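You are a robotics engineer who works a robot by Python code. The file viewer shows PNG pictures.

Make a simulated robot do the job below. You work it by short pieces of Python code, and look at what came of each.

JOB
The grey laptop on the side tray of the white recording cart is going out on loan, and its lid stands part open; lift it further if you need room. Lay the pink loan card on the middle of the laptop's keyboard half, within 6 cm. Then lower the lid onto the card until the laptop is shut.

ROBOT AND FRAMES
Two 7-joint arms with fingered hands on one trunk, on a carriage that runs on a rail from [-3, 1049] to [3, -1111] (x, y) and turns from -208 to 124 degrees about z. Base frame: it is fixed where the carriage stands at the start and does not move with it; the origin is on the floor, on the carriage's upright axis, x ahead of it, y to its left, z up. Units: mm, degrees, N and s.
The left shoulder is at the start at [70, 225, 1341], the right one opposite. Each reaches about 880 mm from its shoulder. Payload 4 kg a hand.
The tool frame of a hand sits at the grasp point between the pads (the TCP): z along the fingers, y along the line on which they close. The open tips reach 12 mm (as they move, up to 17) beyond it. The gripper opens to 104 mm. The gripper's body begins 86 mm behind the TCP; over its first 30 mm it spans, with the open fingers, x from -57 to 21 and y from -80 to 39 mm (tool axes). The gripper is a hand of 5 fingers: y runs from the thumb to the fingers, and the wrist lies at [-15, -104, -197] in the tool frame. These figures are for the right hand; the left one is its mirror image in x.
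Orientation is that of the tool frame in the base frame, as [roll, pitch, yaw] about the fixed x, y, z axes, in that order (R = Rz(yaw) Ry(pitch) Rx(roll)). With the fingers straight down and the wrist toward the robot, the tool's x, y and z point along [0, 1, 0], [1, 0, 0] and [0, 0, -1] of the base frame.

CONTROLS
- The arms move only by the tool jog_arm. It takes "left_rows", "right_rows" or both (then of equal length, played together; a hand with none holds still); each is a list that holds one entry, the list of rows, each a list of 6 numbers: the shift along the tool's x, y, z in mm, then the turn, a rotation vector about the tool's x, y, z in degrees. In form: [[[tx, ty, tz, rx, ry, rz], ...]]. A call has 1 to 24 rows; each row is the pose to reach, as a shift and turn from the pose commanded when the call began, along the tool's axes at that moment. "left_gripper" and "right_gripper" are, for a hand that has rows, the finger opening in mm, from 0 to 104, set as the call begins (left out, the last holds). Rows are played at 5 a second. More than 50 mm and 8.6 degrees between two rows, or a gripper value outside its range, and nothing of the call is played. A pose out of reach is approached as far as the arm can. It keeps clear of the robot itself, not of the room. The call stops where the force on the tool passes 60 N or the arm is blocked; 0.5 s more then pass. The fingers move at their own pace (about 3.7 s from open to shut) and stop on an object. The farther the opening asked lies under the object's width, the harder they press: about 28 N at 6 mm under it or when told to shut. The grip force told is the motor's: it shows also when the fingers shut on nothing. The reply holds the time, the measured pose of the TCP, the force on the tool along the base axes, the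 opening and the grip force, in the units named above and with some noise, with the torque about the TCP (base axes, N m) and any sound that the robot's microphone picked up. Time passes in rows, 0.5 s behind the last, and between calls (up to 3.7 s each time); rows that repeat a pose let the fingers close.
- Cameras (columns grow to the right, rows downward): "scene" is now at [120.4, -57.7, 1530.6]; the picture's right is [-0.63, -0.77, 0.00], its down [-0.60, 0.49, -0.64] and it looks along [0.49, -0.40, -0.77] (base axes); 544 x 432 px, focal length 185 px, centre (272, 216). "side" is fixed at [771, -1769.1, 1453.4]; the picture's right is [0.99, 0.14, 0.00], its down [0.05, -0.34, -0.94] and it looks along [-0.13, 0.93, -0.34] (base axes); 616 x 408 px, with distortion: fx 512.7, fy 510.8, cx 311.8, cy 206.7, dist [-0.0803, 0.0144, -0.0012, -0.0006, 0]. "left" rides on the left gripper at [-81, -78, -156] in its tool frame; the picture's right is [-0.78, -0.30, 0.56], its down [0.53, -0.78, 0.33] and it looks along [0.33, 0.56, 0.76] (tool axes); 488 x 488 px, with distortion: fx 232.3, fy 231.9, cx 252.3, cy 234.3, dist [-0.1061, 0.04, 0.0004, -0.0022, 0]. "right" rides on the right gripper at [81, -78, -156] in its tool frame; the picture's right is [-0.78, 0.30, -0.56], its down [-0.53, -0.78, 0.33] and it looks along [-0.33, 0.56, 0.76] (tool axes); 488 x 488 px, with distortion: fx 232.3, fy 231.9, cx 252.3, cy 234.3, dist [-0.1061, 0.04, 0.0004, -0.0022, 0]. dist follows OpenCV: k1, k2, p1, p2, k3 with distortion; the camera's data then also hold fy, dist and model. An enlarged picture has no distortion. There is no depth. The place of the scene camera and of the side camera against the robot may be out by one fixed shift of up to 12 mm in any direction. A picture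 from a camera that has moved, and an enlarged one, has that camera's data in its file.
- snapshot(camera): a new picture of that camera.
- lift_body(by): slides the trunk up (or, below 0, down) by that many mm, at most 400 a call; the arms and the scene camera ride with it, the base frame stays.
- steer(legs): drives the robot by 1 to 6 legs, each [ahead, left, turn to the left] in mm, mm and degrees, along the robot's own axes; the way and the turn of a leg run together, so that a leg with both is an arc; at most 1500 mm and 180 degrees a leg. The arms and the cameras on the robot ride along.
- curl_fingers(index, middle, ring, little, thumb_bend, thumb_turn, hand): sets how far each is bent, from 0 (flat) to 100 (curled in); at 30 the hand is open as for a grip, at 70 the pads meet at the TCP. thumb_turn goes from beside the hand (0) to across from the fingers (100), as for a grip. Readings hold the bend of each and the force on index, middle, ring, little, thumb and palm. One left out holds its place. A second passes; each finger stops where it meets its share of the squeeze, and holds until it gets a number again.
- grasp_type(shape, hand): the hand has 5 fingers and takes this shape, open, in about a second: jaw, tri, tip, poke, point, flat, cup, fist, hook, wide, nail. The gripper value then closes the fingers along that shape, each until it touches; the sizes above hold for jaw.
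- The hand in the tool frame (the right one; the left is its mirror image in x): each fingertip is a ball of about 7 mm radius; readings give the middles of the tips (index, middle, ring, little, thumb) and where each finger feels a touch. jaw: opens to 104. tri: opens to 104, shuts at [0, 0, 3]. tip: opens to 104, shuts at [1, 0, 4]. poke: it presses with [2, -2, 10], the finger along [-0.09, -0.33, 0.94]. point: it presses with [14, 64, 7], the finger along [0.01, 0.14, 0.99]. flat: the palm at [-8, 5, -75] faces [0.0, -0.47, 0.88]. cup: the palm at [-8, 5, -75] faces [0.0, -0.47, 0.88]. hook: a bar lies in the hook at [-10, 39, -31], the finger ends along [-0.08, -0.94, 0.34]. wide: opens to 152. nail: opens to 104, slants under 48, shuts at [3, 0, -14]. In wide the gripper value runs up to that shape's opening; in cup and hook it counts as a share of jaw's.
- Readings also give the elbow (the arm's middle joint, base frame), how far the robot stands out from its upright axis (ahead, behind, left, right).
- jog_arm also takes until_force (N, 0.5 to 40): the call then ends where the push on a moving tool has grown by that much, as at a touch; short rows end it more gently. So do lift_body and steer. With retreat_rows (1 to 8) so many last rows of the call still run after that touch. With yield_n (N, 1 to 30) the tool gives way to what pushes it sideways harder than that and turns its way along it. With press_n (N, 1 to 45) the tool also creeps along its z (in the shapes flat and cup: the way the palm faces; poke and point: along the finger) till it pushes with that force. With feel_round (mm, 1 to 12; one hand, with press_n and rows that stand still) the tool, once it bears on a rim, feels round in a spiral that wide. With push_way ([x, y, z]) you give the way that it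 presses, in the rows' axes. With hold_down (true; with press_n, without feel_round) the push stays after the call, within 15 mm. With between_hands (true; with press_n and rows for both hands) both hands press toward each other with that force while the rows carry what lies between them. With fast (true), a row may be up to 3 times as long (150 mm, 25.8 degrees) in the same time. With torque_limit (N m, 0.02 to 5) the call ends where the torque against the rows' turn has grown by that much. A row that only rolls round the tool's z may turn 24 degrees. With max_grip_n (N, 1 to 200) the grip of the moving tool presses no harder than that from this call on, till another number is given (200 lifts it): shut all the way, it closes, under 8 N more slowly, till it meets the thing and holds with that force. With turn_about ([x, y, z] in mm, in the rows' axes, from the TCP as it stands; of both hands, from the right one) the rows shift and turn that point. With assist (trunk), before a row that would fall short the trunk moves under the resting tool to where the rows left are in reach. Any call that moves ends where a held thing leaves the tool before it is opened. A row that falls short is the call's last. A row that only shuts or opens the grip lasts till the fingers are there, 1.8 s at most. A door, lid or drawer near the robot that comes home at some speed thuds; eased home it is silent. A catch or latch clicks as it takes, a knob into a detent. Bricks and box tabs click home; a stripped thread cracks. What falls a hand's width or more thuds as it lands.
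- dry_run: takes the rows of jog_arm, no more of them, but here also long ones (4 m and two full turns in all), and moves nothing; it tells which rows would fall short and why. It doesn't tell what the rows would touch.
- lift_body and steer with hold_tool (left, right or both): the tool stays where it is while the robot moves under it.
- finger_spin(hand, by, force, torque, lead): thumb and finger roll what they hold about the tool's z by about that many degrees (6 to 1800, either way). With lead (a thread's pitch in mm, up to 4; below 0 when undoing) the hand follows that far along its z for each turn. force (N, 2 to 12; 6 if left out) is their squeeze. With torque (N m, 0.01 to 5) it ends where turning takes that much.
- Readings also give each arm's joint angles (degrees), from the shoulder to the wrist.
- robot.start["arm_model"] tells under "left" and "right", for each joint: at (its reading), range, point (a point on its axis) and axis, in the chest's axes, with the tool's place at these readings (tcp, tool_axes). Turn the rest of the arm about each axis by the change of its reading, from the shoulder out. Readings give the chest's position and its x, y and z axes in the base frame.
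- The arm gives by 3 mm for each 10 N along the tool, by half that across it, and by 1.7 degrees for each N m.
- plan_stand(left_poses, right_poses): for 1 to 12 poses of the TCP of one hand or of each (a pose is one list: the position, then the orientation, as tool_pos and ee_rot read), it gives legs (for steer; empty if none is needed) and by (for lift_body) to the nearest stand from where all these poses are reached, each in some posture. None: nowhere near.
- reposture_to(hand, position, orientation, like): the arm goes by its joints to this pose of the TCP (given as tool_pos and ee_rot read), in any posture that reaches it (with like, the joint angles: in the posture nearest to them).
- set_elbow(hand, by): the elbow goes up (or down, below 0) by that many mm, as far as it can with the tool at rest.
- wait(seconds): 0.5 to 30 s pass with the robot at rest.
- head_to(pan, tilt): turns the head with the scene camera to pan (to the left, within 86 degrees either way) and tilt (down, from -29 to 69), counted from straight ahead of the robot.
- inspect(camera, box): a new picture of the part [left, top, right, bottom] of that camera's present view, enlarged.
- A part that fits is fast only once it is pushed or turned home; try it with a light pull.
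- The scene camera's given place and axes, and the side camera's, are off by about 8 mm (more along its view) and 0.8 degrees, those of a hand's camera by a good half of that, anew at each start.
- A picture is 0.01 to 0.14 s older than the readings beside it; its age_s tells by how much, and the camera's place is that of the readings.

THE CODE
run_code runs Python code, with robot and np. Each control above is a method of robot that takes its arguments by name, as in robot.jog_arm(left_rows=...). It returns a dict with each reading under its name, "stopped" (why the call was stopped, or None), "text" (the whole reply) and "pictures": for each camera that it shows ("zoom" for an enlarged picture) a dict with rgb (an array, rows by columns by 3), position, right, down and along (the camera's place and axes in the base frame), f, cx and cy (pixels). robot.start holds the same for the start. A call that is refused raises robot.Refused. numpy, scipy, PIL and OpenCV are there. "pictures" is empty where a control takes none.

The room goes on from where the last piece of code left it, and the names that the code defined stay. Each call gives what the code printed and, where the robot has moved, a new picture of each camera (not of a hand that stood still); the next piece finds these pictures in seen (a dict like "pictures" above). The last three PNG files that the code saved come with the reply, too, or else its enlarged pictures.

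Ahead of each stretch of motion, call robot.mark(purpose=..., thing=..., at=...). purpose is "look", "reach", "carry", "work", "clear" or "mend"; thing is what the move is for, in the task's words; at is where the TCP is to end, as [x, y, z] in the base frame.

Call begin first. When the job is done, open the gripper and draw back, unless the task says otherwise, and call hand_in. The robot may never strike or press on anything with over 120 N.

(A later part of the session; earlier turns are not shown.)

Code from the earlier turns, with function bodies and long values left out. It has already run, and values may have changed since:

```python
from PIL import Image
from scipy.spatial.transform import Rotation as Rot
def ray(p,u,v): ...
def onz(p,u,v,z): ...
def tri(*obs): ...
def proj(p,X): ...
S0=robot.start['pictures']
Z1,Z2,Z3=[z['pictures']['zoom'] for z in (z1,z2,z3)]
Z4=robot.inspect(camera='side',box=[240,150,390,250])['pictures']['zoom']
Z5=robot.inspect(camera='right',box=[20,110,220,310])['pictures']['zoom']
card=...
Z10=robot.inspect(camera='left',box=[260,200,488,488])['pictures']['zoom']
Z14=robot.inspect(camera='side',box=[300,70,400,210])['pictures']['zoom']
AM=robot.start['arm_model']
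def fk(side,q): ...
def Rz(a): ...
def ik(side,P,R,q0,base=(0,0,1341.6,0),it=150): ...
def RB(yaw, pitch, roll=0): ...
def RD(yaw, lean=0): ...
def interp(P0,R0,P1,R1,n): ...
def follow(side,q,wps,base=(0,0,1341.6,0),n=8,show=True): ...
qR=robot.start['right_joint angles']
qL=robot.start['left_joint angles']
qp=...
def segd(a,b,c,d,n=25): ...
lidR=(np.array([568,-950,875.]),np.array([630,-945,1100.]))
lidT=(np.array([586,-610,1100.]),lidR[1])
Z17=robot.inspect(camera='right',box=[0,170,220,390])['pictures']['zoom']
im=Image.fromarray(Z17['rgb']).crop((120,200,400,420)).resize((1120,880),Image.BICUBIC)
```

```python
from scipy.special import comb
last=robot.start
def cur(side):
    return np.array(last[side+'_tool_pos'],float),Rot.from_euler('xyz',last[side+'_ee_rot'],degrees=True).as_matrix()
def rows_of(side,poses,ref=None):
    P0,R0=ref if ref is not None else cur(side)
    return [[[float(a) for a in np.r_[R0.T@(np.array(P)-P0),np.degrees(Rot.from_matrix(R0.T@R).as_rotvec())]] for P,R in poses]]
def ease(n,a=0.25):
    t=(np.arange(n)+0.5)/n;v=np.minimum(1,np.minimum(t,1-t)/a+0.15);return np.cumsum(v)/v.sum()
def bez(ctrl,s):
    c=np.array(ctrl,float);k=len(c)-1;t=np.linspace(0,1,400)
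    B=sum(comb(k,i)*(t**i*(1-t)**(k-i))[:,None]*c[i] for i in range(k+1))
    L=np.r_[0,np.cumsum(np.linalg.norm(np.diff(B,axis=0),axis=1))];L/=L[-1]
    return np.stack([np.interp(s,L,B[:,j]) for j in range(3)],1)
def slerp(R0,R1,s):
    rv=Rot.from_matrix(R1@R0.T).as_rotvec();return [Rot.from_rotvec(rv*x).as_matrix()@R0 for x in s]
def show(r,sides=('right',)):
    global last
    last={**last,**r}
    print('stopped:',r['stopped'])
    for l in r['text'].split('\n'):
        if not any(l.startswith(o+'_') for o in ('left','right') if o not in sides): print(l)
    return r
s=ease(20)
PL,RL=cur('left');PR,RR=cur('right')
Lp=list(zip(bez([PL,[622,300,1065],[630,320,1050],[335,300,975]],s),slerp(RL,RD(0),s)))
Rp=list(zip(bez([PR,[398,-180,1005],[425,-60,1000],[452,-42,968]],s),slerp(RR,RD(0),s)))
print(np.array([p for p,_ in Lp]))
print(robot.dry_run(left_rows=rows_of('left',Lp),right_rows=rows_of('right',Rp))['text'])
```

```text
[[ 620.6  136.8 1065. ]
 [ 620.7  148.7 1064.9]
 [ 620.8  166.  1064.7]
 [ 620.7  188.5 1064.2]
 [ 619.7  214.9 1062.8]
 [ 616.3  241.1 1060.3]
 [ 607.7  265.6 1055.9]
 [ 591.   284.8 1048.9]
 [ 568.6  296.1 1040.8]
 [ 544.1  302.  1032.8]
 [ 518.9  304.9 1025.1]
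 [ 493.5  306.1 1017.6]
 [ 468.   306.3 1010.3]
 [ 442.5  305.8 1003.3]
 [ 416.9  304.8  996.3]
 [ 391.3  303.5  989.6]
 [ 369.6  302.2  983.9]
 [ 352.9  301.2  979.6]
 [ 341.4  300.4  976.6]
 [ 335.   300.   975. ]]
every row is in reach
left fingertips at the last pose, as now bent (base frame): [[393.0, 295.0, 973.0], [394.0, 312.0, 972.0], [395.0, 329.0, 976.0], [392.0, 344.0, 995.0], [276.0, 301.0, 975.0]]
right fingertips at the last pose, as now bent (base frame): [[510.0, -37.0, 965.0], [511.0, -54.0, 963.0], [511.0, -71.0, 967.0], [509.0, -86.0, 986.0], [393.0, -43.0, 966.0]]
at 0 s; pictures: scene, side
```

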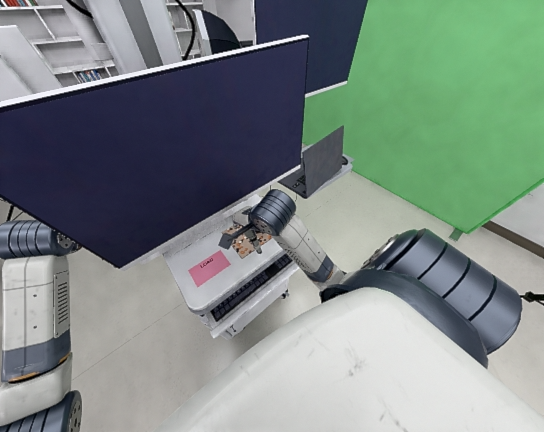

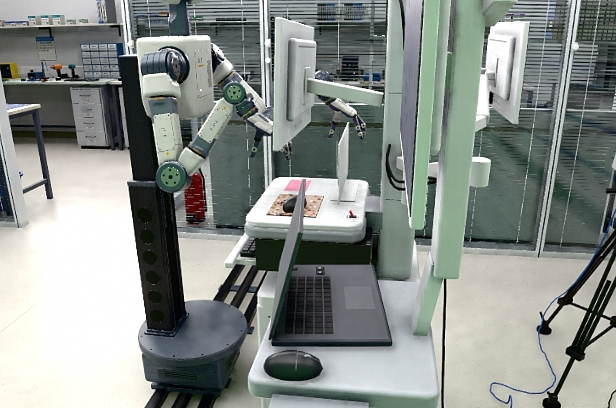

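```python
robot.mark(purpose='reach',thing='pink loan card',at=[475,-42,918])
r1=show(robot.jog_arm(left_rows=rows_of('left',Lp),right_rows=rows_of('right',Rp),right_gripper=36),('left','right'))
```

```text
stopped: None
t: 4.5
left_tool_pos: [334.7, 301.8, 976.2]
left_ee_rot: [179.9, 0.0, 90.0]
left_ft_force: [0.3, 0.4, -0.2]
left_ft_torque: [-0.01, -0.04, 0.01]
left_opening: 103.5
left_grip_force: 0.0
left_shape: jaw
left_bend: [30.0, 30.0, 30.0, 30.0, 30.0, 97.0]
left_finger forces: [0.0, 0.0, 0.0, 0.1, 0.0, 0.0]
left_fingertips: [[-6.3, 57.5, 3.1], [11.6, 58.5, 4.9], [28.2, 60.9, 0.3], [42.1, 57.6, -19.2], [0.3, -59.2, 1.6]]
left_joint angles: [-31.4, 30.3, 12.4, 142.6, 23.3, -74.1, 17.5]
left_elbow: [-65.3, 398.4, 1083.4]
right_tool_pos: [452.1, -43.5, 966.5]
right_ee_rot: [-180.0, 0.0, 90.0]
right_ft_force: [0.5, -0.6, -0.9]
right_ft_torque: [0.03, 0.01, 0.0]
right_opening: 34.8
right_grip_force: 0.1
right_shape: jaw
right_bend: [56.0, 56.0, 56.0, 56.0, 57.0, 100.0]
right_finger forces: [0.1, 0.0, 0.0, 0.0, 0.0, 0.0]
right_fingertips: [[6.0, 24.6, 3.7], [-11.0, 24.7, 4.7], [-26.6, 25.8, -0.1], [-41.9, 28.2, -11.3], [-0.3, -25.2, 2.8]]
right_joint angles: [16.1, 13.3, -45.3, 119.0, -5.9, -95.0, 46.0]
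right_elbow: [174.5, -289.1, 1025.8]
left joints allow a turn about the tool's z of: [250.0, -10.0]
right joints allow a turn about the tool's z of: [40.0, -250.0]
trunk travel left (down, up): [-836.0, 104.0]
robot x, y, heading: [-1.1, -1.5, 0.3]
stands out: [514.0, 228.0, 1269.0, 1332.0]
chest position: [-0.6, -0.1, 1342.0]
chest axes: [[1.0, 0.0, 0.0001], [0.0, 1.0, 0.0], [-0.0001, 0.0, 1.0]]
head pan, tilt: [-39.3, 50.3]
at 5 s; pictures: scene, right, left, side
```

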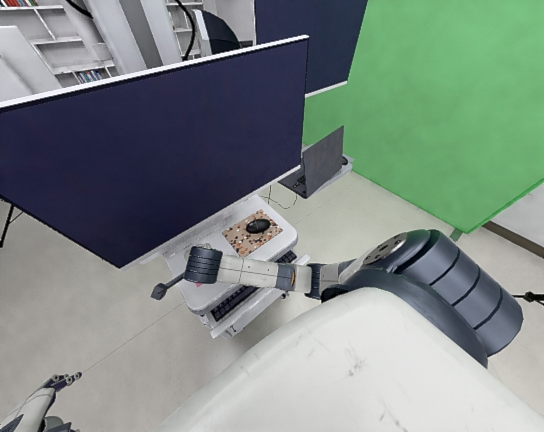

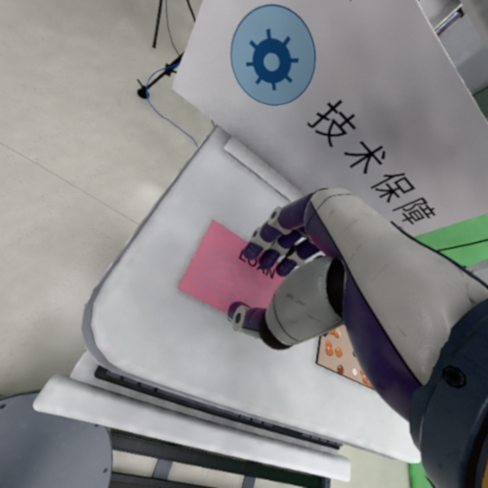

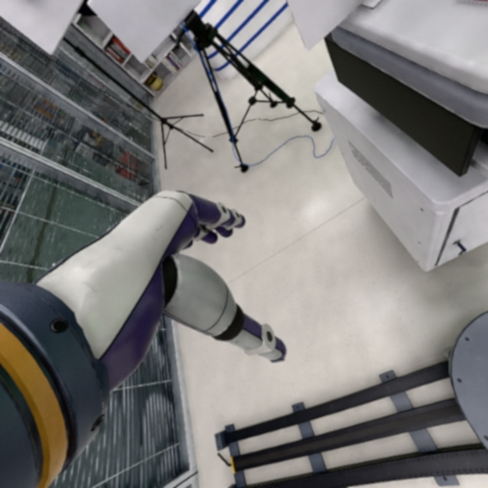

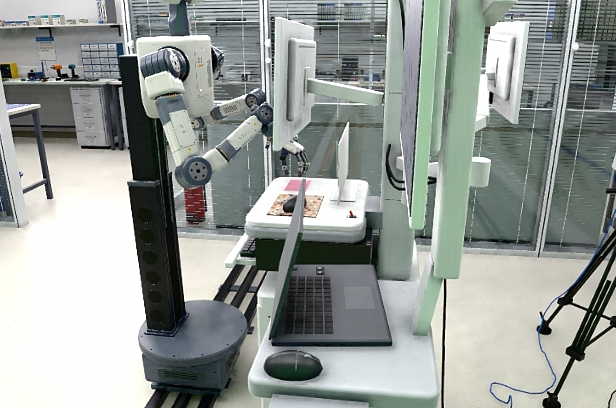

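```python
S1=dict(seen)
Z18=robot.inspect(camera='right',box=[150,190,390,430])['pictures']['zoom']
print(tri((Z5,181,114),(S1['right'],213.5,219.5)),tri((Z5,65,211),(S1['right'],178,289.5)),tri((Z5,391,400),(S1['right'],316,363.5)))
def dry(side,poses,ref=None):
    t=robot.dry_run(**{side+'_rows':rows_of(side,poses,ref)})['text']
    print('\n'.join(l for l in t.split('\n') if 'fingertips' not in l))
for y_start in (0,35,70):
    print('--',y_start)
    dry('right',[([475,-45,918],RD(y_start)),([400,-70,918],RD(y_start-70)),([385,-75,945],RD(y_start-70)),([305,-115,935],RB(38,35)),([332,-100,907],RB(38,0))])
```

```text
(array([498.1,  -0.3, 933.9]), array([1., 1.])) (array([423.5,  -0.8, 933.6]), array([0.6, 0.6])) (array([ 418.5, -167.8,  932.5]), array([0.8, 0.8]))
-- 0
right hand would fall short: row 4 (row 4: joint 6, 7 at its end (1 is at the shoulder); short by 86.0 mm and 86.0 degrees; another posture of the arm reaches the last pose; with assist the robot looks for a place from which the rows are in reach)
-- 35
every row is in reach
-- 70
every row is in reach
at 5 s; pictures: scene, side, 025_zoom.png
```

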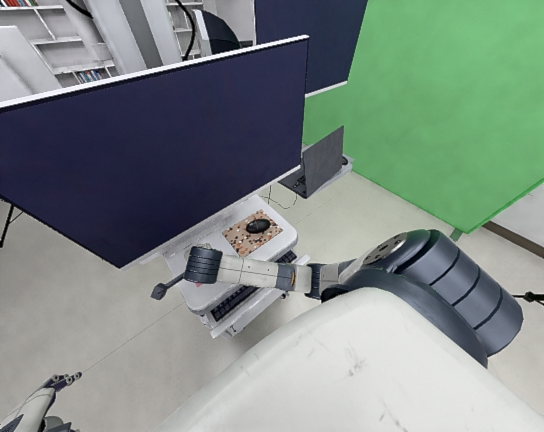

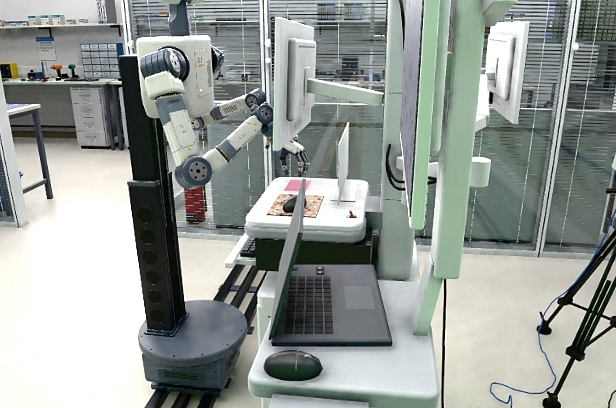

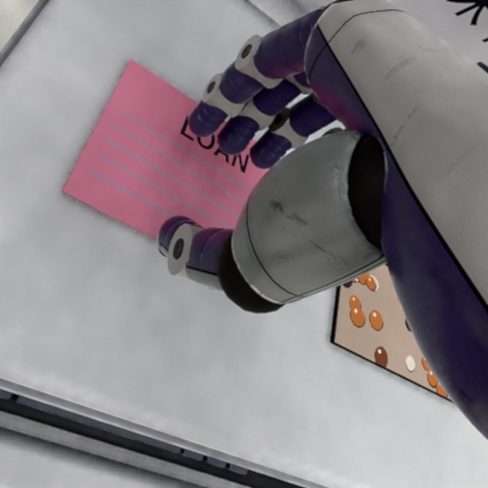

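```python
print('white',[onz(Z17,u,v,923) for u,v in [(0,189),(240,290),(465,386)]],'grey',[onz(Z17,u,v,884) for u,v in [(0,208),(240,306),(465,400)]])
print('card',[onz(Z5,*c[1],933) for c in card])
PR,RR=cur('right');s=ease(7)
Rt=RD(35,1.7)
poses=list(zip(bez([PR,[458,-38,960],[458,-38,951]],s),slerp(RR,Rt,s)))+[([458,-38,z],Rt) for z in np.arange(949,927,-2.0)]
r2=show(robot.jog_arm(right_rows=rows_of('right',poses),until_force=2.5))
```

```text
white [array([355.3,  -9.2, 923. ]), array([ 356.6, -112.6,  923. ]), array([ 357.6, -247.5,  923. ])] grey [array([351.6,  -1.2, 884. ]), array([ 353.1, -117. ,  884. ]), array([ 354. , -268.4,  884. ])]
card [array([497.4,  -0.2, 933. ]), array([ 498.9, -125. ,  933. ]), array([ 424. , -125.5,  933. ]), array([423.1,  -0.6, 933. ])]
stopped: stopped in row 15 (right hand): the force on the tool changed by as much as was asked; the commanded pose now lies on the row's line, as far along as the tool got
t: 8.1
right_tool_pos: [458.2, -36.9, 939.3]
right_ee_rot: [178.5, -0.2, 125.2]
right_ft_force: [-0.2, -0.2, 0.7]
right_ft_torque: [0.0, 0.01, 0.02]
right_opening: 36.1
right_grip_force: 0.1
right_shape: jaw
right_bend: [56.0, 56.0, 56.0, 56.0, 56.0, 100.0]
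right_finger forces: [0.1, 0.1, 0.0, 0.0, 0.3, 0.0]
right_fingertips: [[6.0, 24.6, 3.7], [-11.0, 24.7, 4.7], [-26.6, 25.8, -0.1], [-41.9, 28.2, -11.3], [0.1, -26.3, 2.9]]
right_joint angles: [19.3, 25.2, -45.9, 115.4, 20.7, -71.7, 19.0]
right_elbow: [185.9, -357.4, 1049.8]
right joints allow a turn about the tool's z of: [80.0, -210.0]
trunk travel left (down, up): [-837.0, 103.0]
robot x, y, heading: [-1.1, -1.5, 0.3]
stands out: [525.0, 228.0, 1269.0, 1332.0]
chest position: [-0.5, -0.1, 1342.0]
chest axes: [[1.0, 0.0, 0.0001], [0.0, 1.0, 0.0], [-0.0001, 0.0, 1.0]]
head pan, tilt: [-39.3, 50.3]
stopped in row 15 (right hand): the force on the tool changed by as much as was asked; the commanded pose now lies on the row's line, as far along as the tool got
at 8 s; pictures: scene, right, side
```

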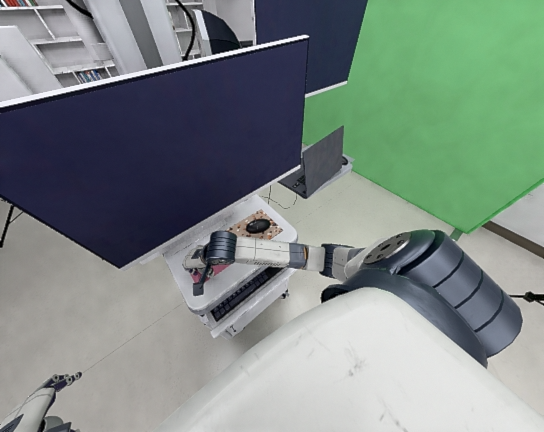

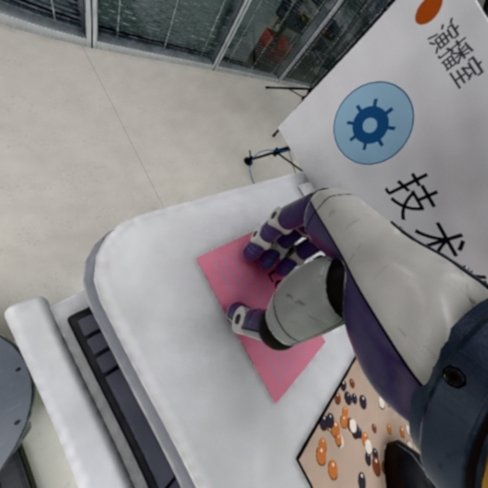

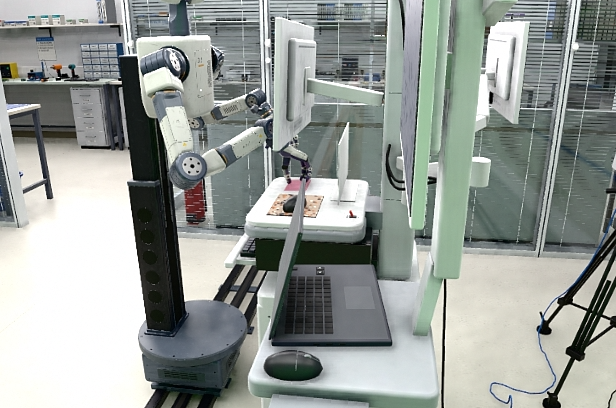

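```python
S2=dict(seen)
Z19=robot.inspect(camera='right',box=[170,230,360,420])['pictures']['zoom']
for z in (930,933): print(z,[onz(S2['right'],u,v,z) for u,v in [(195.5,258),(275.5,403),(325.5,341.5)]],'edge',[onz(S2['right'],u,v,z-10) for u,v in [(105,315),(150,400),(192,480)]])
PR,RR=cur('right')
c0=np.array([461.5,-63,PR[2]]);c1=np.array([376,-72,PR[2]])
s=np.r_[0,0,ease(22)]
poses=[(c0+(c1-c0)*x+Rz(-70*x)@(PR-c0),Rz(-70*x)@RR) for x in s]
dry('right',poses)
robot.mark(purpose='work',thing='pink loan card',at=[float(a) for a in poses[-1][0]])
r3=show(robot.jog_arm(right_rows=rows_of('right',poses),press_n=4))
```

```text
930 [array([426. ,  -3.5, 930. ]), array([ 427.6, -131.5,  930. ]), array([ 506.9, -133.1,  930. ])] edge [array([357.6, -11.3, 920. ]), array([358.5, -71. , 920. ]), array([ 359.1, -126. ,  920. ])]
933 [array([424.5,  -3.8, 933. ]), array([ 426.1, -129.4,  933. ]), array([ 503.9, -131. ,  933. ])] edge [array([357.4, -11.4, 923. ]), array([358.2, -70.1, 923. ]), array([ 358.9, -124.2,  923. ])]
every row is in reach
stopped: None
t: 13.5
right_tool_pos: [400.0, -58.4, 937.6]
right_ee_rot: [178.4, -0.6, 54.9]
right_ft_force: [1.3, -0.5, 5.0]
right_ft_torque: [0.15, 0.06, -0.07]
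right_opening: 35.3
right_grip_force: 0.0
right_shape: jaw
right_bend: [56.0, 56.0, 56.0, 56.0, 57.0, 100.0]
right_finger forces: [0.0, 0.0, 0.0, 0.0, 5.3, 0.0]
right_fingertips: [[6.0, 24.6, 3.7], [-11.0, 24.7, 4.7], [-26.6, 25.8, -0.1], [-41.9, 28.2, -11.3], [0.0, -25.5, 3.1]]
right_touch: [-, -, -, -, [4.7, -27.7, 11.8]]
right_joint angles: [2.0, 1.7, -44.8, 117.3, -36.7, -105.6, 66.3]
right_elbow: [97.8, -221.2, 1003.1]
right joints allow a turn about the tool's z of: [20.0, -310.0]
trunk travel left (down, up): [-837.0, 103.0]
robot x, y, heading: [-1.1, -1.5, 0.3]
stands out: [449.0, 228.0, 1269.0, 1332.0]
chest position: [-0.5, 0.1, 1342.1]
chest axes: [[1.0, 0.0, 0.0001], [0.0, 1.0, -0.0002], [-0.0001, 0.0002, 1.0]]
head pan, tilt: [-39.3, 50.3]
at 14 s; pictures: scene, right, side, 032_zoom.png
```

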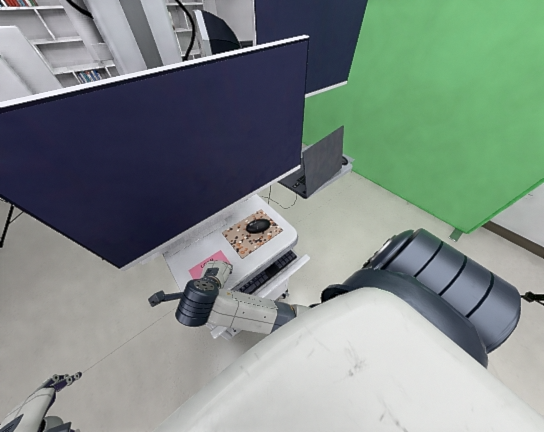

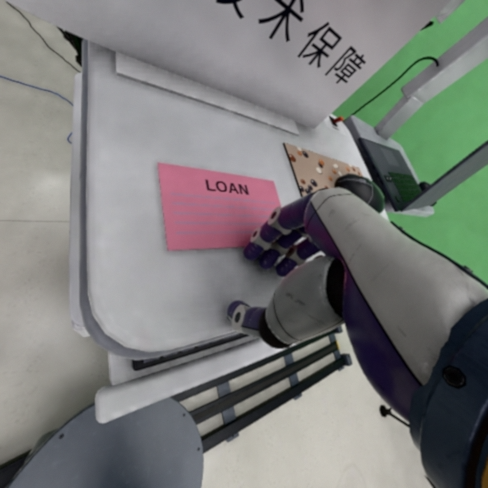

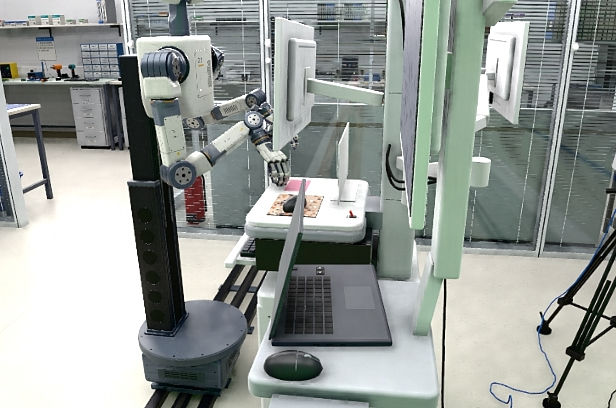

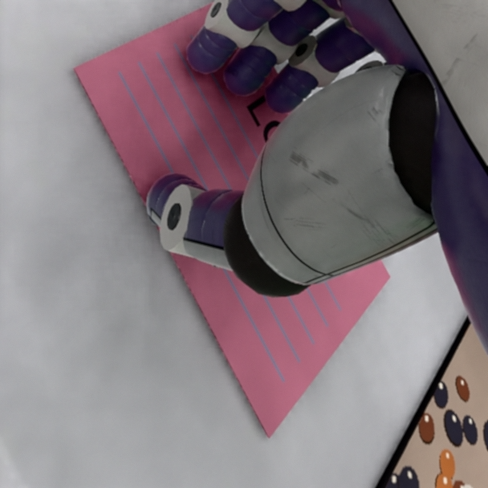

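```python
S3=dict(seen)
print([onz(S3['right'],u,v,931) for u,v in [(157.5,162),(166.5,251),(274,181)]])
Z20=robot.inspect(camera='scene',box=[180,190,300,290])['pictures']['zoom']
Z21=robot.inspect(camera='right',box=[320,90,488,258])['pictures']['zoom']
print('mouse',[onz(S3['scene'],u,v,945) for u,v in [(246,231),(271,221),(255,219),(262,233)]])
tip=np.array([-10,83,-4.])
def tp(p,R,tip=tip): return (np.array(p)-R@tip,R)
for y0_,y1_ in [(50,-15),(40,-25)]:
    dry('right',[([431,-145,965],RD(y0_)),tp([480,-78,937],RD(y0_,12)),tp([375,-100,937],RD(y1_,12)),tp([370,-100,965],RD(y1_,12)),([295,-125,955],RB(38,35)),([325,-100,931],RB(38,0))])
```

```text
[array([504.5,   3.2, 931. ]), array([428. ,   3.8, 931. ]), array([ 504.9, -124.8,  931. ])]
mouse [array([ 501.7, -240.1,  945. ]), array([ 478.5, -345.8,  945. ]), array([ 527.8, -302. ,  945. ]), array([ 455.1, -282.3,  945. ])]
right hand would fall short: row 5 (row 5: joint 4 at its end (1 is at the shoulder); short by 7.0 mm and 15.0 degrees; another posture of the arm reaches the last pose; with assist the robot looks for a place from which the rows are in reach)
right hand would fall short: row 5 (row 5: joint 4 at its end (1 is at the shoulder); short by 7.0 mm and 12.0 degrees; another posture of the arm reaches the last pose; with assist the robot looks for a place from which the rows are in reach)
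at 14 s; pictures: scene, side, 036_zoom.png, 037_zoom.png
```

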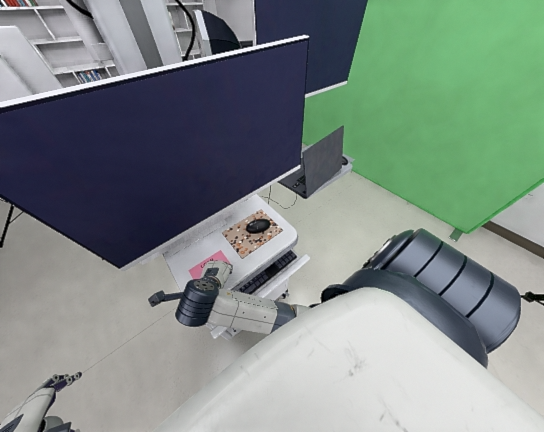

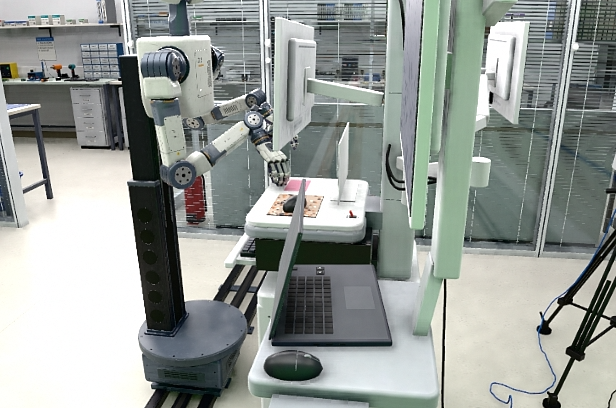

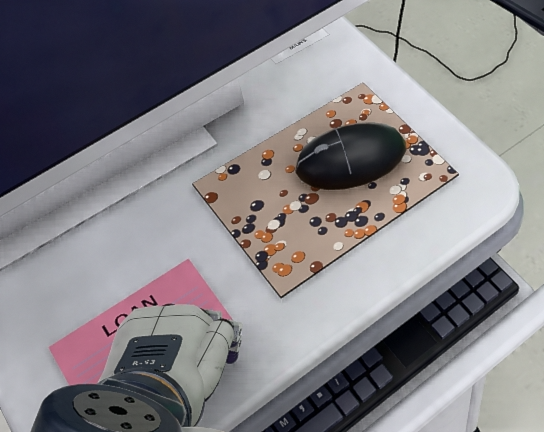

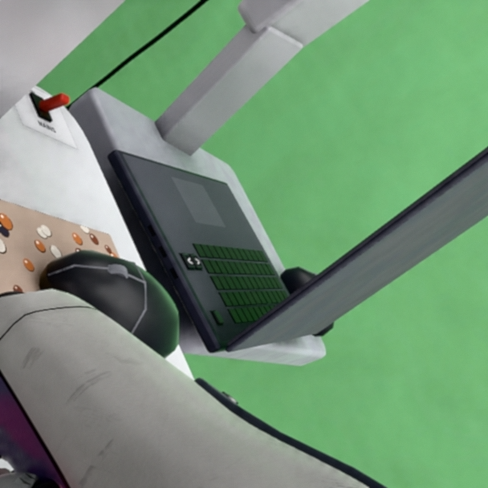

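```python
robot.mark(purpose='mend',thing='pink loan card',at=[416,-130,950])
PR,RR=cur('right');s=ease(13)
s2=np.clip((s-0.04)/0.96,0,1)
poses=list(zip(bez([PR,PR+[0,0,30],[410,-100,968],[416,-130,966]],s),slerp(RR,RD(45,4),s2)))
r4=show(robot.jog_arm(right_rows=rows_of('right',poses),right_gripper=104))
r5=show(robot.curl_fingers(index=16,middle=14,ring=19,little=15,thumb_bend=15,thumb_turn=15,hand='right'))
```

```text
stopped: None
t: 16.6
right_tool_pos: [416.2, -131.4, 964.9]
right_ee_rot: [176.3, 0.3, 135.0]
right_ft_force: [-1.1, 0.0, 0.2]
right_ft_torque: [0.05, -0.03, 0.02]
right_opening: 94.5
right_grip_force: 0.1
right_shape: jaw
right_bend: [31.0, 30.0, 30.0, 30.0, 35.0, 97.0]
right_finger forces: [0.0, 0.0, 0.1, 0.0, 0.1, 0.0]
right_fingertips: [[5.5, 59.8, 2.9], [-11.1, 59.0, 3.4], [-27.9, 60.1, 0.5], [-43.1, 56.7, -19.4], [-0.5, -59.5, 0.7]]
right_joint angles: [10.8, 45.7, -35.9, 127.0, 39.6, -61.2, 6.3]
right_elbow: [128.9, -462.8, 1103.5]
right joints allow a turn about the tool's z of: [110.0, -220.0]
trunk travel left (down, up): [-837.0, 103.0]
robot x, y, heading: [-1.1, -1.5, 0.3]
stands out: [496.0, 228.0, 1269.0, 1332.0]
chest position: [-0.3, -0.1, 1341.9]
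chest axes: [[1.0, 0.0, -0.0001], [0.0, 1.0, 0.0], [0.0001, 0.0, 1.0]]
head pan, tilt: [-39.3, 50.3]
stopped: None
t: 18.0
right_tool_pos: [415.9, -131.4, 964.7]
right_ee_rot: [176.2, 0.1, 134.8]
right_ft_force: [0.2, -0.4, -1.1]
right_mean force: [-0.19, -0.19, -0.03]
right_ft_torque: [-0.03, 0.0, 0.0]
right_opening: 137.5
right_grip_force: 0.0
right_shape: fingers
right_bend: [17.0, 14.0, 19.0, 15.0, 17.0, 66.0]
right_finger forces: [0.0, 0.0, 0.0, 0.0, 0.0, 0.1]
right_fingertips: [[8.8, 74.8, -5.9], [-10.2, 86.2, -3.9], [-28.1, 75.7, -5.4], [-48.1, 67.3, -25.7], [52.4, -70.0, -15.0]]
right_joint angles: [10.8, 45.7, -35.8, 127.0, 39.5, -61.3, 6.4]
right_elbow: [128.9, -462.8, 1103.5]
trunk travel left (down, up): [-837.0, 103.0]
robot x, y, heading: [-1.1, -1.5, 0.3]
stands out: [507.0, 228.0, 1269.0, 1332.0]
chest position: [-0.4, -0.1, 1341.9]
chest axes: [[1.0, 0.0, 0.0], [0.0, 1.0, 0.0], [0.0, 0.0, 1.0]]
head pan, tilt: [-39.3, 50.3]
at 18 s; pictures: scene, right, side
```

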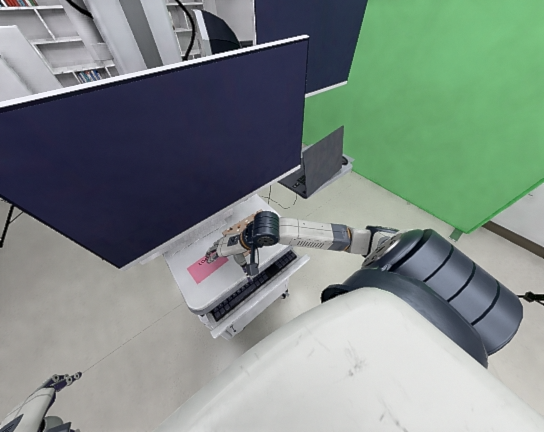

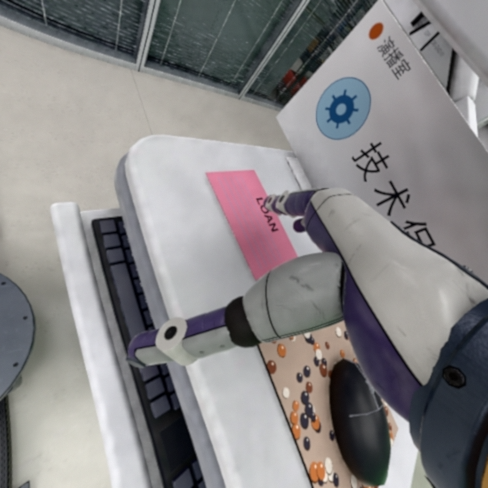

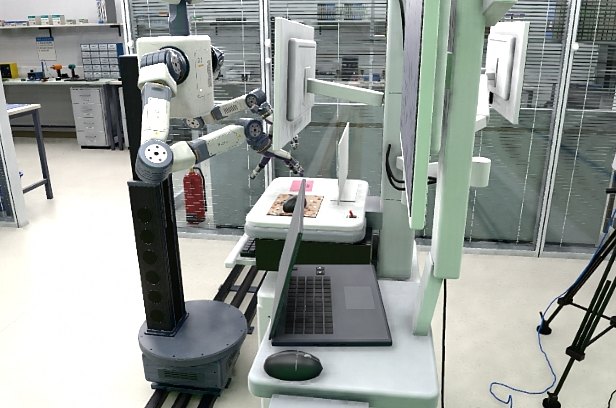

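```python
r=robot.snapshot(camera='right');print(r['text'])
print(robot.dry_run(right_rows=[[[0,0,0,0,0,0]]])['text'])
Z22=robot.inspect(camera='side',box=[235,125,335,205])['pictures']['zoom']
Z23=robot.inspect(camera='right',box=[100,100,420,420])['pictures']['zoom']
```

```text
taken
every row is in reach
right fingertips at the last pose, as now bent (base frame): [[462.0, -72.0, 975.0], [484.0, -78.0, 974.0], [489.0, -99.0, 975.0], [495.0, -119.0, 995.0], [328.0, -144.0, 975.0]]
at 18 s; pictures: scene, side, 046_zoom.png, 047_zoom.png
```

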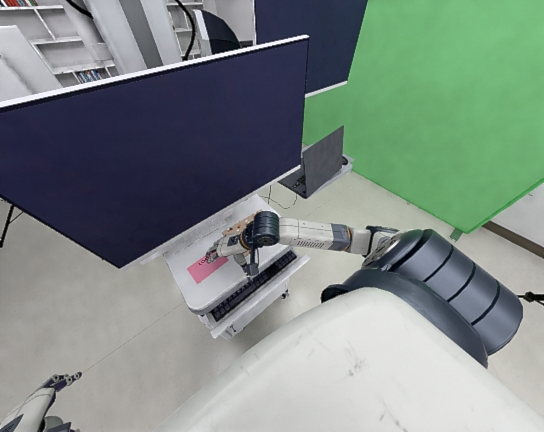

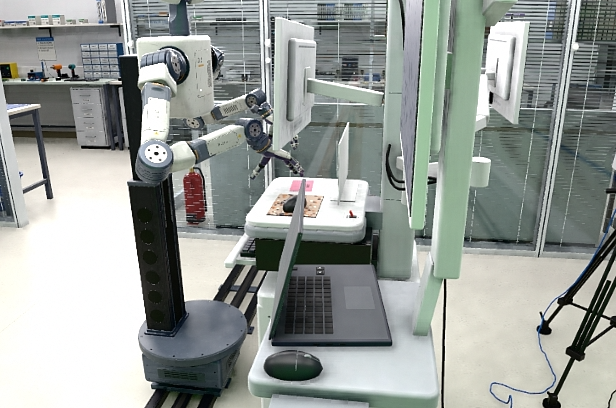

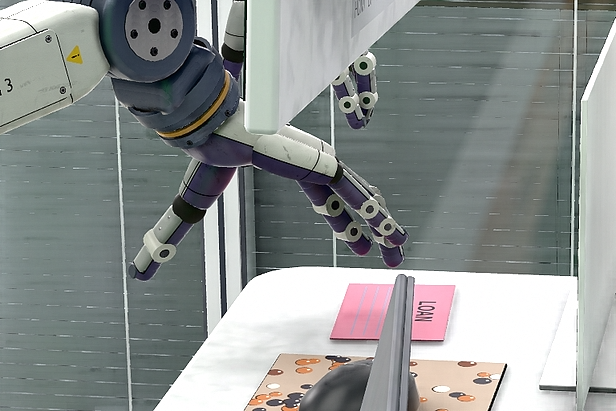

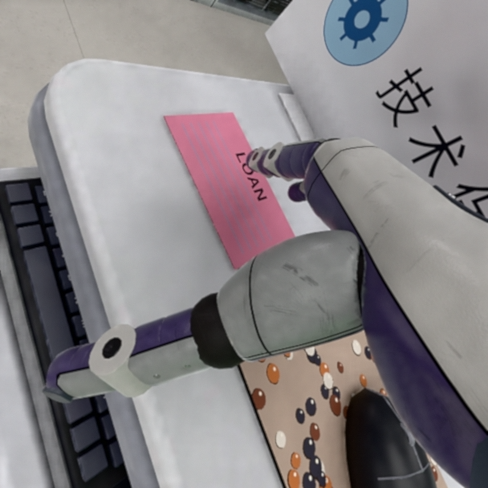

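```python
PR,RR=cur('right');s=ease(7)
Rt=RD(45,8);tip=np.array([-9.6,75.2,-5.6])
Pa,_=tp([475.5,-63,949],Rt,tip)
poses=list(zip(bez([PR,Pa+[0,0,14],Pa],s),slerp(RR,Rt,s)))+[(Pa-[0,0,d],Rt) for d in np.arange(2,20,2.0)]
robot.mark(purpose='reach',thing='pink loan card',at=[float(a) for a in Pa-[0,0,12]])
r6=show(robot.jog_arm(right_rows=rows_of('right',poses),until_force=4))
```

```text
stopped: None
t: 22.1
right_tool_pos: [414.9, -108.4, 915.2]
right_ee_rot: [171.8, 0.4, 135.1]
right_ft_force: [-0.2, -0.7, 2.3]
right_ft_torque: [0.14, -0.23, -0.05]
right_opening: 154.9
right_grip_force: 1.1
right_shape: fingers
right_bend: [13.0, 14.0, 19.0, 14.0, 13.0, 20.0]
right_finger forces: [0.1, 1.7, 1.6, 0.1, 0.1, 0.0]
right_fingertips: [[8.8, 80.2, -8.3], [-10.9, 85.3, -4.9], [-28.1, 75.7, -5.4], [-48.2, 66.5, -26.3], [102.5, -49.9, -66.4]]
right_touch: [-, [-10.9, 85.2, 1.1], [-29.4, 75.2, -1.4], -, -]
right_joint angles: [5.6, 41.8, -38.6, 121.0, 32.4, -50.3, 4.0]
right_elbow: [111.1, -444.5, 1082.4]
right joints allow a turn about the tool's z of: [90.0, -250.0]
trunk travel left (down, up): [-837.0, 103.0]
robot x, y, heading: [-1.1, -1.5, 0.3]
stands out: [506.0, 228.0, 1269.0, 1332.0]
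chest position: [-0.7, -0.1, 1341.9]
chest axes: [[1.0, 0.0, 0.0003], [0.0, 1.0, 0.0], [-0.0003, 0.0, 1.0]]
head pan, tilt: [-39.3, 50.3]
at 22 s; pictures: scene, right, side
```

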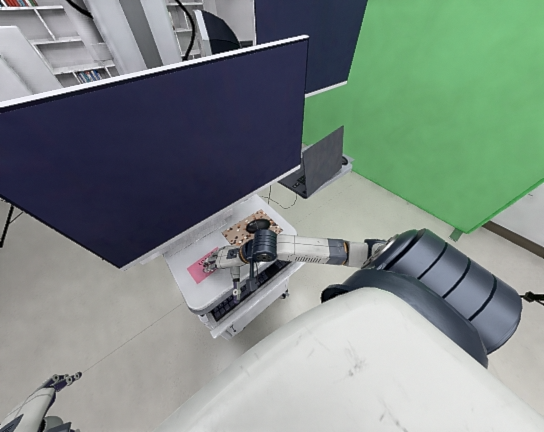

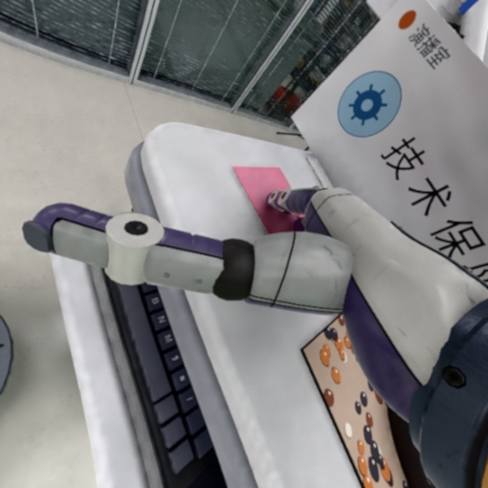

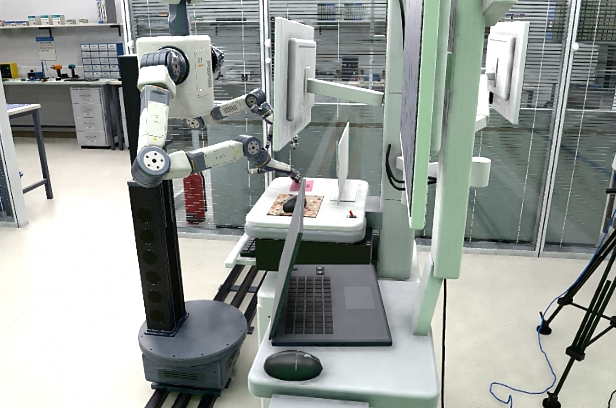

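```python
robot.mark(purpose='work',thing='pink loan card',at=[314,-55,915])
r7=show(robot.curl_fingers(index=19,hand='right'))
PR,RR=cur('right')
c0=np.array([464,-62,PR[2]]);c1=np.array([376,-72,PR[2]]);PD0,RD0=PR.copy(),RR.copy()
def dragpose(x): return (c0+(c1-c0)*x+Rz(-66*x)@(PD0-c0),Rz(-66*x)@RD0)
poses=[dragpose(x) for x in np.r_[0,0.4*ease(10)]]
r8=show(robot.jog_arm(right_rows=rows_of('right',poses),press_n=4,push_way=[float(a) for a in RR.T@[0,0,-1]]))
```

```text
stopped: None
t: 23.5
right_tool_pos: [416.1, -108.4, 916.3]
right_ee_rot: [171.6, 0.0, 135.5]
right_ft_force: [0.3, 1.2, 4.3]
right_mean force: [0.12, -0.38, 3.6]
right_ft_torque: [0.14, -0.2, 0.02]
right_opening: 153.1
right_grip_force: 1.9
right_shape: fingers
right_bend: [18.0, 13.0, 20.0, 14.0, 13.0, 20.0]
right_finger forces: [2.6, 0.4, 0.6, 0.1, 0.0, 0.0]
right_fingertips: [[7.9, 75.8, -6.3], [-9.7, 86.8, -5.0], [-29.5, 74.1, -6.1], [-48.2, 66.5, -26.3], [102.5, -49.9, -66.4]]
right_touch: [[7.6, 75.5, 0.3], [-10.0, 86.6, 1.2], [-29.2, 72.7, -0.8], -, -]
right_joint angles: [5.8, 42.0, -38.7, 120.8, 33.3, -49.8, 3.5]
right_elbow: [112.6, -443.9, 1083.4]
trunk travel left (down, up): [-837.0, 103.0]
robot x, y, heading: [-1.1, -1.5, 0.3]
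stands out: [505.0, 228.0, 1269.0, 1332.0]
chest position: [-0.5, 0.1, 1341.9]
chest axes: [[1.0, 0.0001, 0.0001], [-0.0001, 1.0, -0.0001], [-0.0001, 0.0001, 1.0]]
head pan, tilt: [-39.3, 50.3]
stopped: None
t: 26.2
right_tool_pos: [364.2, -86.8, 914.6]
right_ee_rot: [171.6, 0.2, 109.0]
right_ft_force: [-0.1, 0.8, 1.5]
right_ft_torque: [-0.02, -0.15, 0.09]
right_opening: 154.2
right_grip_force: 0.7
right_shape: fingers
right_bend: [16.0, 13.0, 19.0, 14.0, 13.0, 20.0]
right_finger forces: [0.0, 1.6, 0.1, 0.1, 0.1, 0.0]
right_fingertips: [[8.4, 78.5, -6.9], [-16.9, 87.2, -3.5], [-27.8, 75.8, -6.0], [-48.2, 66.5, -26.3], [102.5, -49.9, -66.4]]
right_touch: [-, [-16.3, 87.9, 2.2], -, -, -]
right_joint angles: [-13.5, 24.5, -34.9, 130.5, -7.8, -63.4, 26.6]
right_elbow: [12.4, -354.9, 1033.1]
right joints allow a turn about the tool's z of: [50.0, -300.0]
trunk travel left (down, up): [-837.0, 103.0]
robot x, y, heading: [-1.1, -1.5, 0.3]
stands out: [462.0, 228.0, 1269.0, 1332.0]
chest position: [-0.6, 0.2, 1341.9]
chest axes: [[1.0, 0.0, 0.0002], [0.0, 1.0, -0.0002], [-0.0002, 0.0002, 1.0]]
head pan, tilt: [-39.3, 50.3]
at 26 s; pictures: scene, right, side
```

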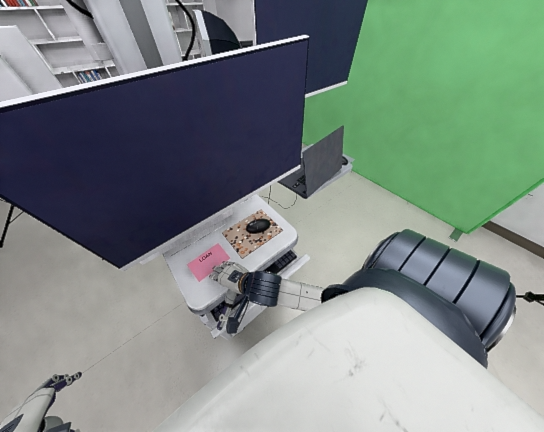

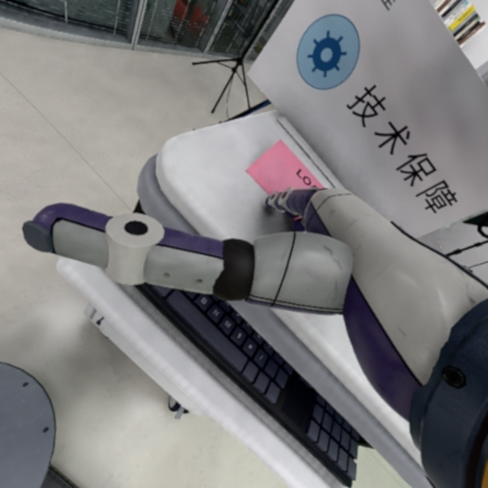

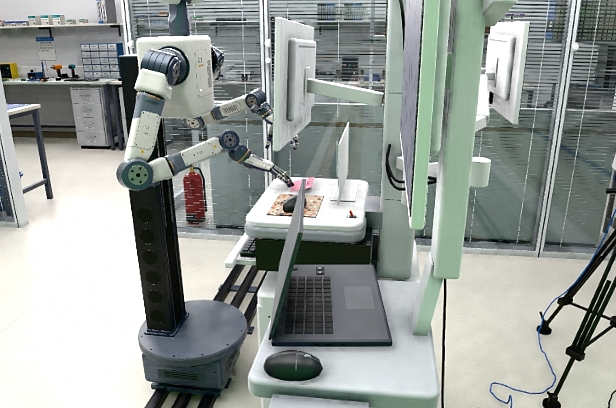

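```python
S8=dict(seen)
Za=robot.inspect(camera='side',box=[265,155,335,205])['pictures']['zoom']
Zb=robot.inspect(camera='right',box=[230,120,350,240])['pictures']['zoom']
Zc=robot.inspect(camera='scene',box=[175,230,255,300])['pictures']['zoom']
P,R=cur('right');print([P+R@np.array(t) for t in last['right_fingertips']])
```

```text
[array([433.9, -53.8, 932.9]), array([450.8, -74.8, 930.9]), array([443.3, -88.9, 931.7]), array([ 438.4, -112.1,  950.5]), array([274.9,  -8.9, 972.6])]
at 27 s; pictures: 054_zoom.png, 055_zoom.png, 056_zoom.png
```

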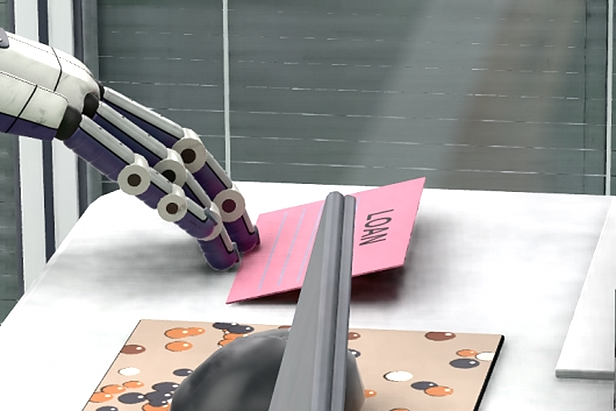

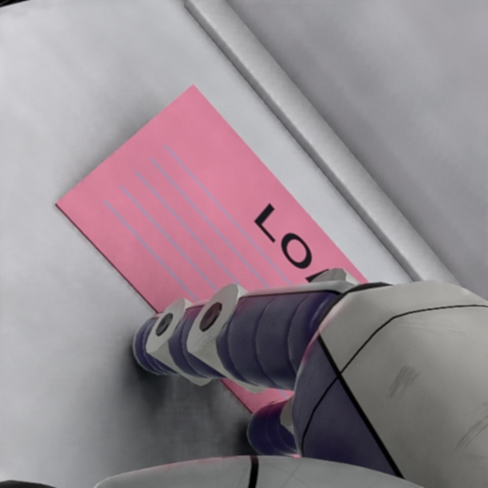

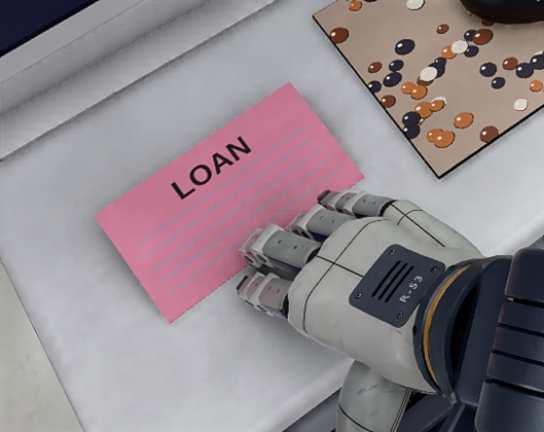

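```python
print('scene near corners',onz(Zc,170,323,931),onz(Zc,366,177,931))
print('scene start near corners',onz(Z3,184,263,931),onz(Z3,274,201,931))
print('hand near-left',onz(Zb,56,204,931))
print('far-left',tri((Zb,193,85),(Zc,96,216)),[onz(Zb,193,85,z) for z in (940,950,960)])
print('side',[onz(Za,u,v,907) for u,v in [(226,303),(260,213)]],[onz(Z4,u,v,907) for u,v in [(181,166),(207,122)]])
p6=r6['pictures']
print('at touch',[onz(p6['right'],u,v,931) for u,v in [(232.5,166.5),(280,167.5)]])
p5=r4['pictures']
print('before touch',[onz(p5['right'],u,v,931) for u,v in [(206,172),(254,170)]])
Zd=robot.inspect(camera='side',box=[280,168,320,196])['pictures']['zoom']
Ze=robot.inspect(camera='right',box=[240,150,320,230])['pictures']['zoom']
Zf=robot.inspect(camera='right',box=[10,180,110,280])['pictures']['zoom']
```

```text
scene near corners [439.8 -10.3 931. ] [ 446.9 -134.   931. ]
scene start near corners [426.7  -0.7 931. ] [ 426.8 -124.   931. ]
hand near-left [437.1 -11.1 931. ]
far-left (array([512.6,  -5.7, 945.3]), array([0.1, 0.1])) [array([525.4,  -4. , 940. ]), array([501.4,  -7.1, 950. ]), array([477.3, -10.3, 960. ])]
side [array([ 462.2, -138.5,  907. ]), array([454. , -10.4, 907. ])] [array([ 438.8, -125.4,  907. ]), array([437.4,   3.1, 907. ])]
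Traceback (most recent call last):
  File "code22", line 8, in <module>
    print('at touch',[onz(p6['right'],u,v,931) for u,v in [(232.5,166.5),(280,167.5)]])
                          ~~^^^^^^^^^
KeyError: 'right'
at 27 s; pictures: none, as the robot has not moved
```

```python
Zd=robot.inspect(camera='side',box=[280,168,320,196])['pictures']['zoom']
Ze=robot.inspect(camera='right',box=[240,150,320,230])['pictures']['zoom']
Zf=robot.inspect(camera='right',box=[10,150,190,330])['pictures']['zoom']
print(r6['pictures'].keys(), r8['pictures'].keys())
import os;print(sorted(os.listdir('.')))
```

```text
dict_keys([]) dict_keys([])
['.link', '.mark', '.new', '.shown', 'a.png', 'now.json', 'pics', 'printed.txt']
at 27 s; pictures: 057_zoom.png, 058_zoom.png, 059_zoom.png
```

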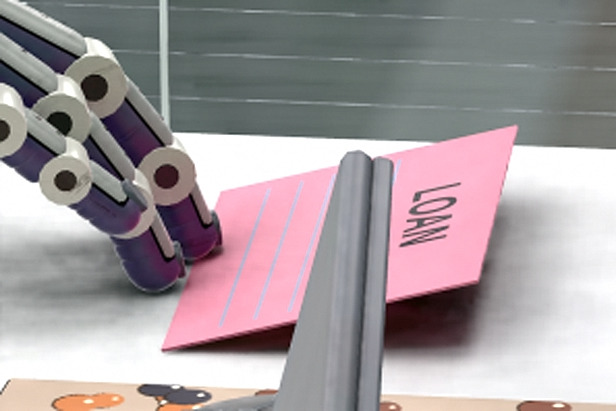

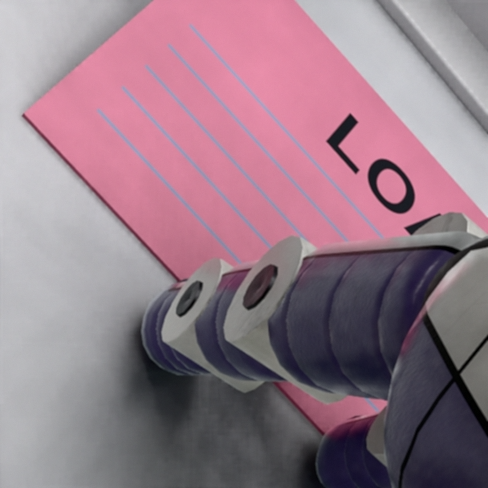

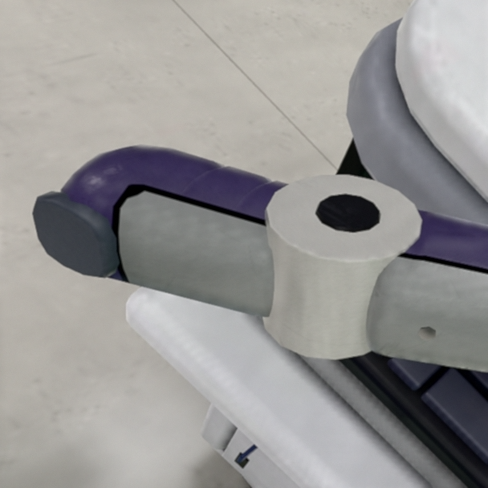

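```python
def pose_of(r,side='right'): return np.array(r[side+'_tool_pos'],float),Rot.from_euler('xyz',r[side+'_ee_rot'],degrees=True).as_matrix()
def camtool(p,r):
    P,R=pose_of(r);return R.T@(p['position']-P),R.T@np.stack([p['right'],p['down'],p['along']],1)
for S,r in [(S0,robot.start),(S1,r1),(S2,r2),(S3,r3),(S8,r8)]:
    t,M=camtool(S['right'],r);print(t,np.round(M.T.ravel(),3).tolist())
def camat(r):
    P,R=pose_of(r);t,M=camtool(S2['right'],r2);M=R@M
    return {**{k:S2['right'][k] for k in ('f','fy','cx','cy','dist')},'position':P+R@np.array([81,-78,-156.]),'right':M[:,0],'down':M[:,1],'along':M[:,2]}
print('before touch',[onz(camat(r5),u,v,931) for u,v in [(206,172),(254,170)]])
print('at touch',[onz(camat(r6),u,v,931) for u,v in [(232.5,166.5),(280,167.5)]])
# fingertip projections against what is seen
P,R=pose_of(r2);print(proj(Z19,[P+R@np.array(t) for t in r2['right_fingertips']]))
P,R=pose_of(r1);print(proj(Z18,[P+R@np.array(t) for t in r1['right_fingertips']]))
P,R=pose_of(r8);T=[P+R@np.array(t) for t in r8['right_fingertips']];print(proj(Ze,T),proj(Zf,T),proj(Zd,T),proj(Zc,T))
```

```text
[  81.4  -78.4 -153.8] [-0.777, 0.298, -0.555, -0.535, -0.777, 0.332, -0.332, 0.555, 0.763]
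[  81.6  -78.  -155.2] [-0.776, 0.296, -0.557, -0.535, -0.777, 0.332, -0.334, 0.555, 0.761]
[  81.   -78.7 -155.6] [-0.775, 0.296, -0.558, -0.535, -0.777, 0.332, -0.335, 0.556, 0.761]
[  80.3  -76.8 -155.9] [-0.777, 0.295, -0.556, -0.534, -0.777, 0.333, -0.333, 0.556, 0.761]
[  82.   -77.9 -155.8] [-0.776, 0.295, -0.558, -0.535, -0.777, 0.333, -0.335, 0.557, 0.76]
before touch [array([437. ,  -8.1, 931. ]), array([511.9,  -3.2, 931. ])]
at touch [array([432.6,  -9. , 931. ]), array([509.1,  -2.8, 931. ])]
[[208.9  45.7]
 [242.4  69.3]
 [281.6  84.2]
 [332.   91.8]
 [177.2 184.5]]
[[207.1 116.9]
 [233.6 135.6]
 [264.6 147.4]
 [304.7 153.4]
 [184.  225. ]]
[[ 196.1  317.1]
 [ 304.4  375.8]
 [ 346.7  454.5]
 [ 515.3  522.1]
 [-976.8  471. ]] [[695.  146.7]
 [740.4 171.3]
 [758.2 204.3]
 [828.9 232.6]
 [203.2 211.2]] [[ 108.2  136.8]
 [ 160.9  172.3]
 [ 119.4  184.7]
 [  79.2  135.7]
 [-486.7  -92.9]] [[249.2 279.1]
 [270.1 234.2]
 [299.  228.2]
 [333.3 194.8]
 [305.9 588.3]]
at 27 s; pictures: none, as the robot has not moved
```

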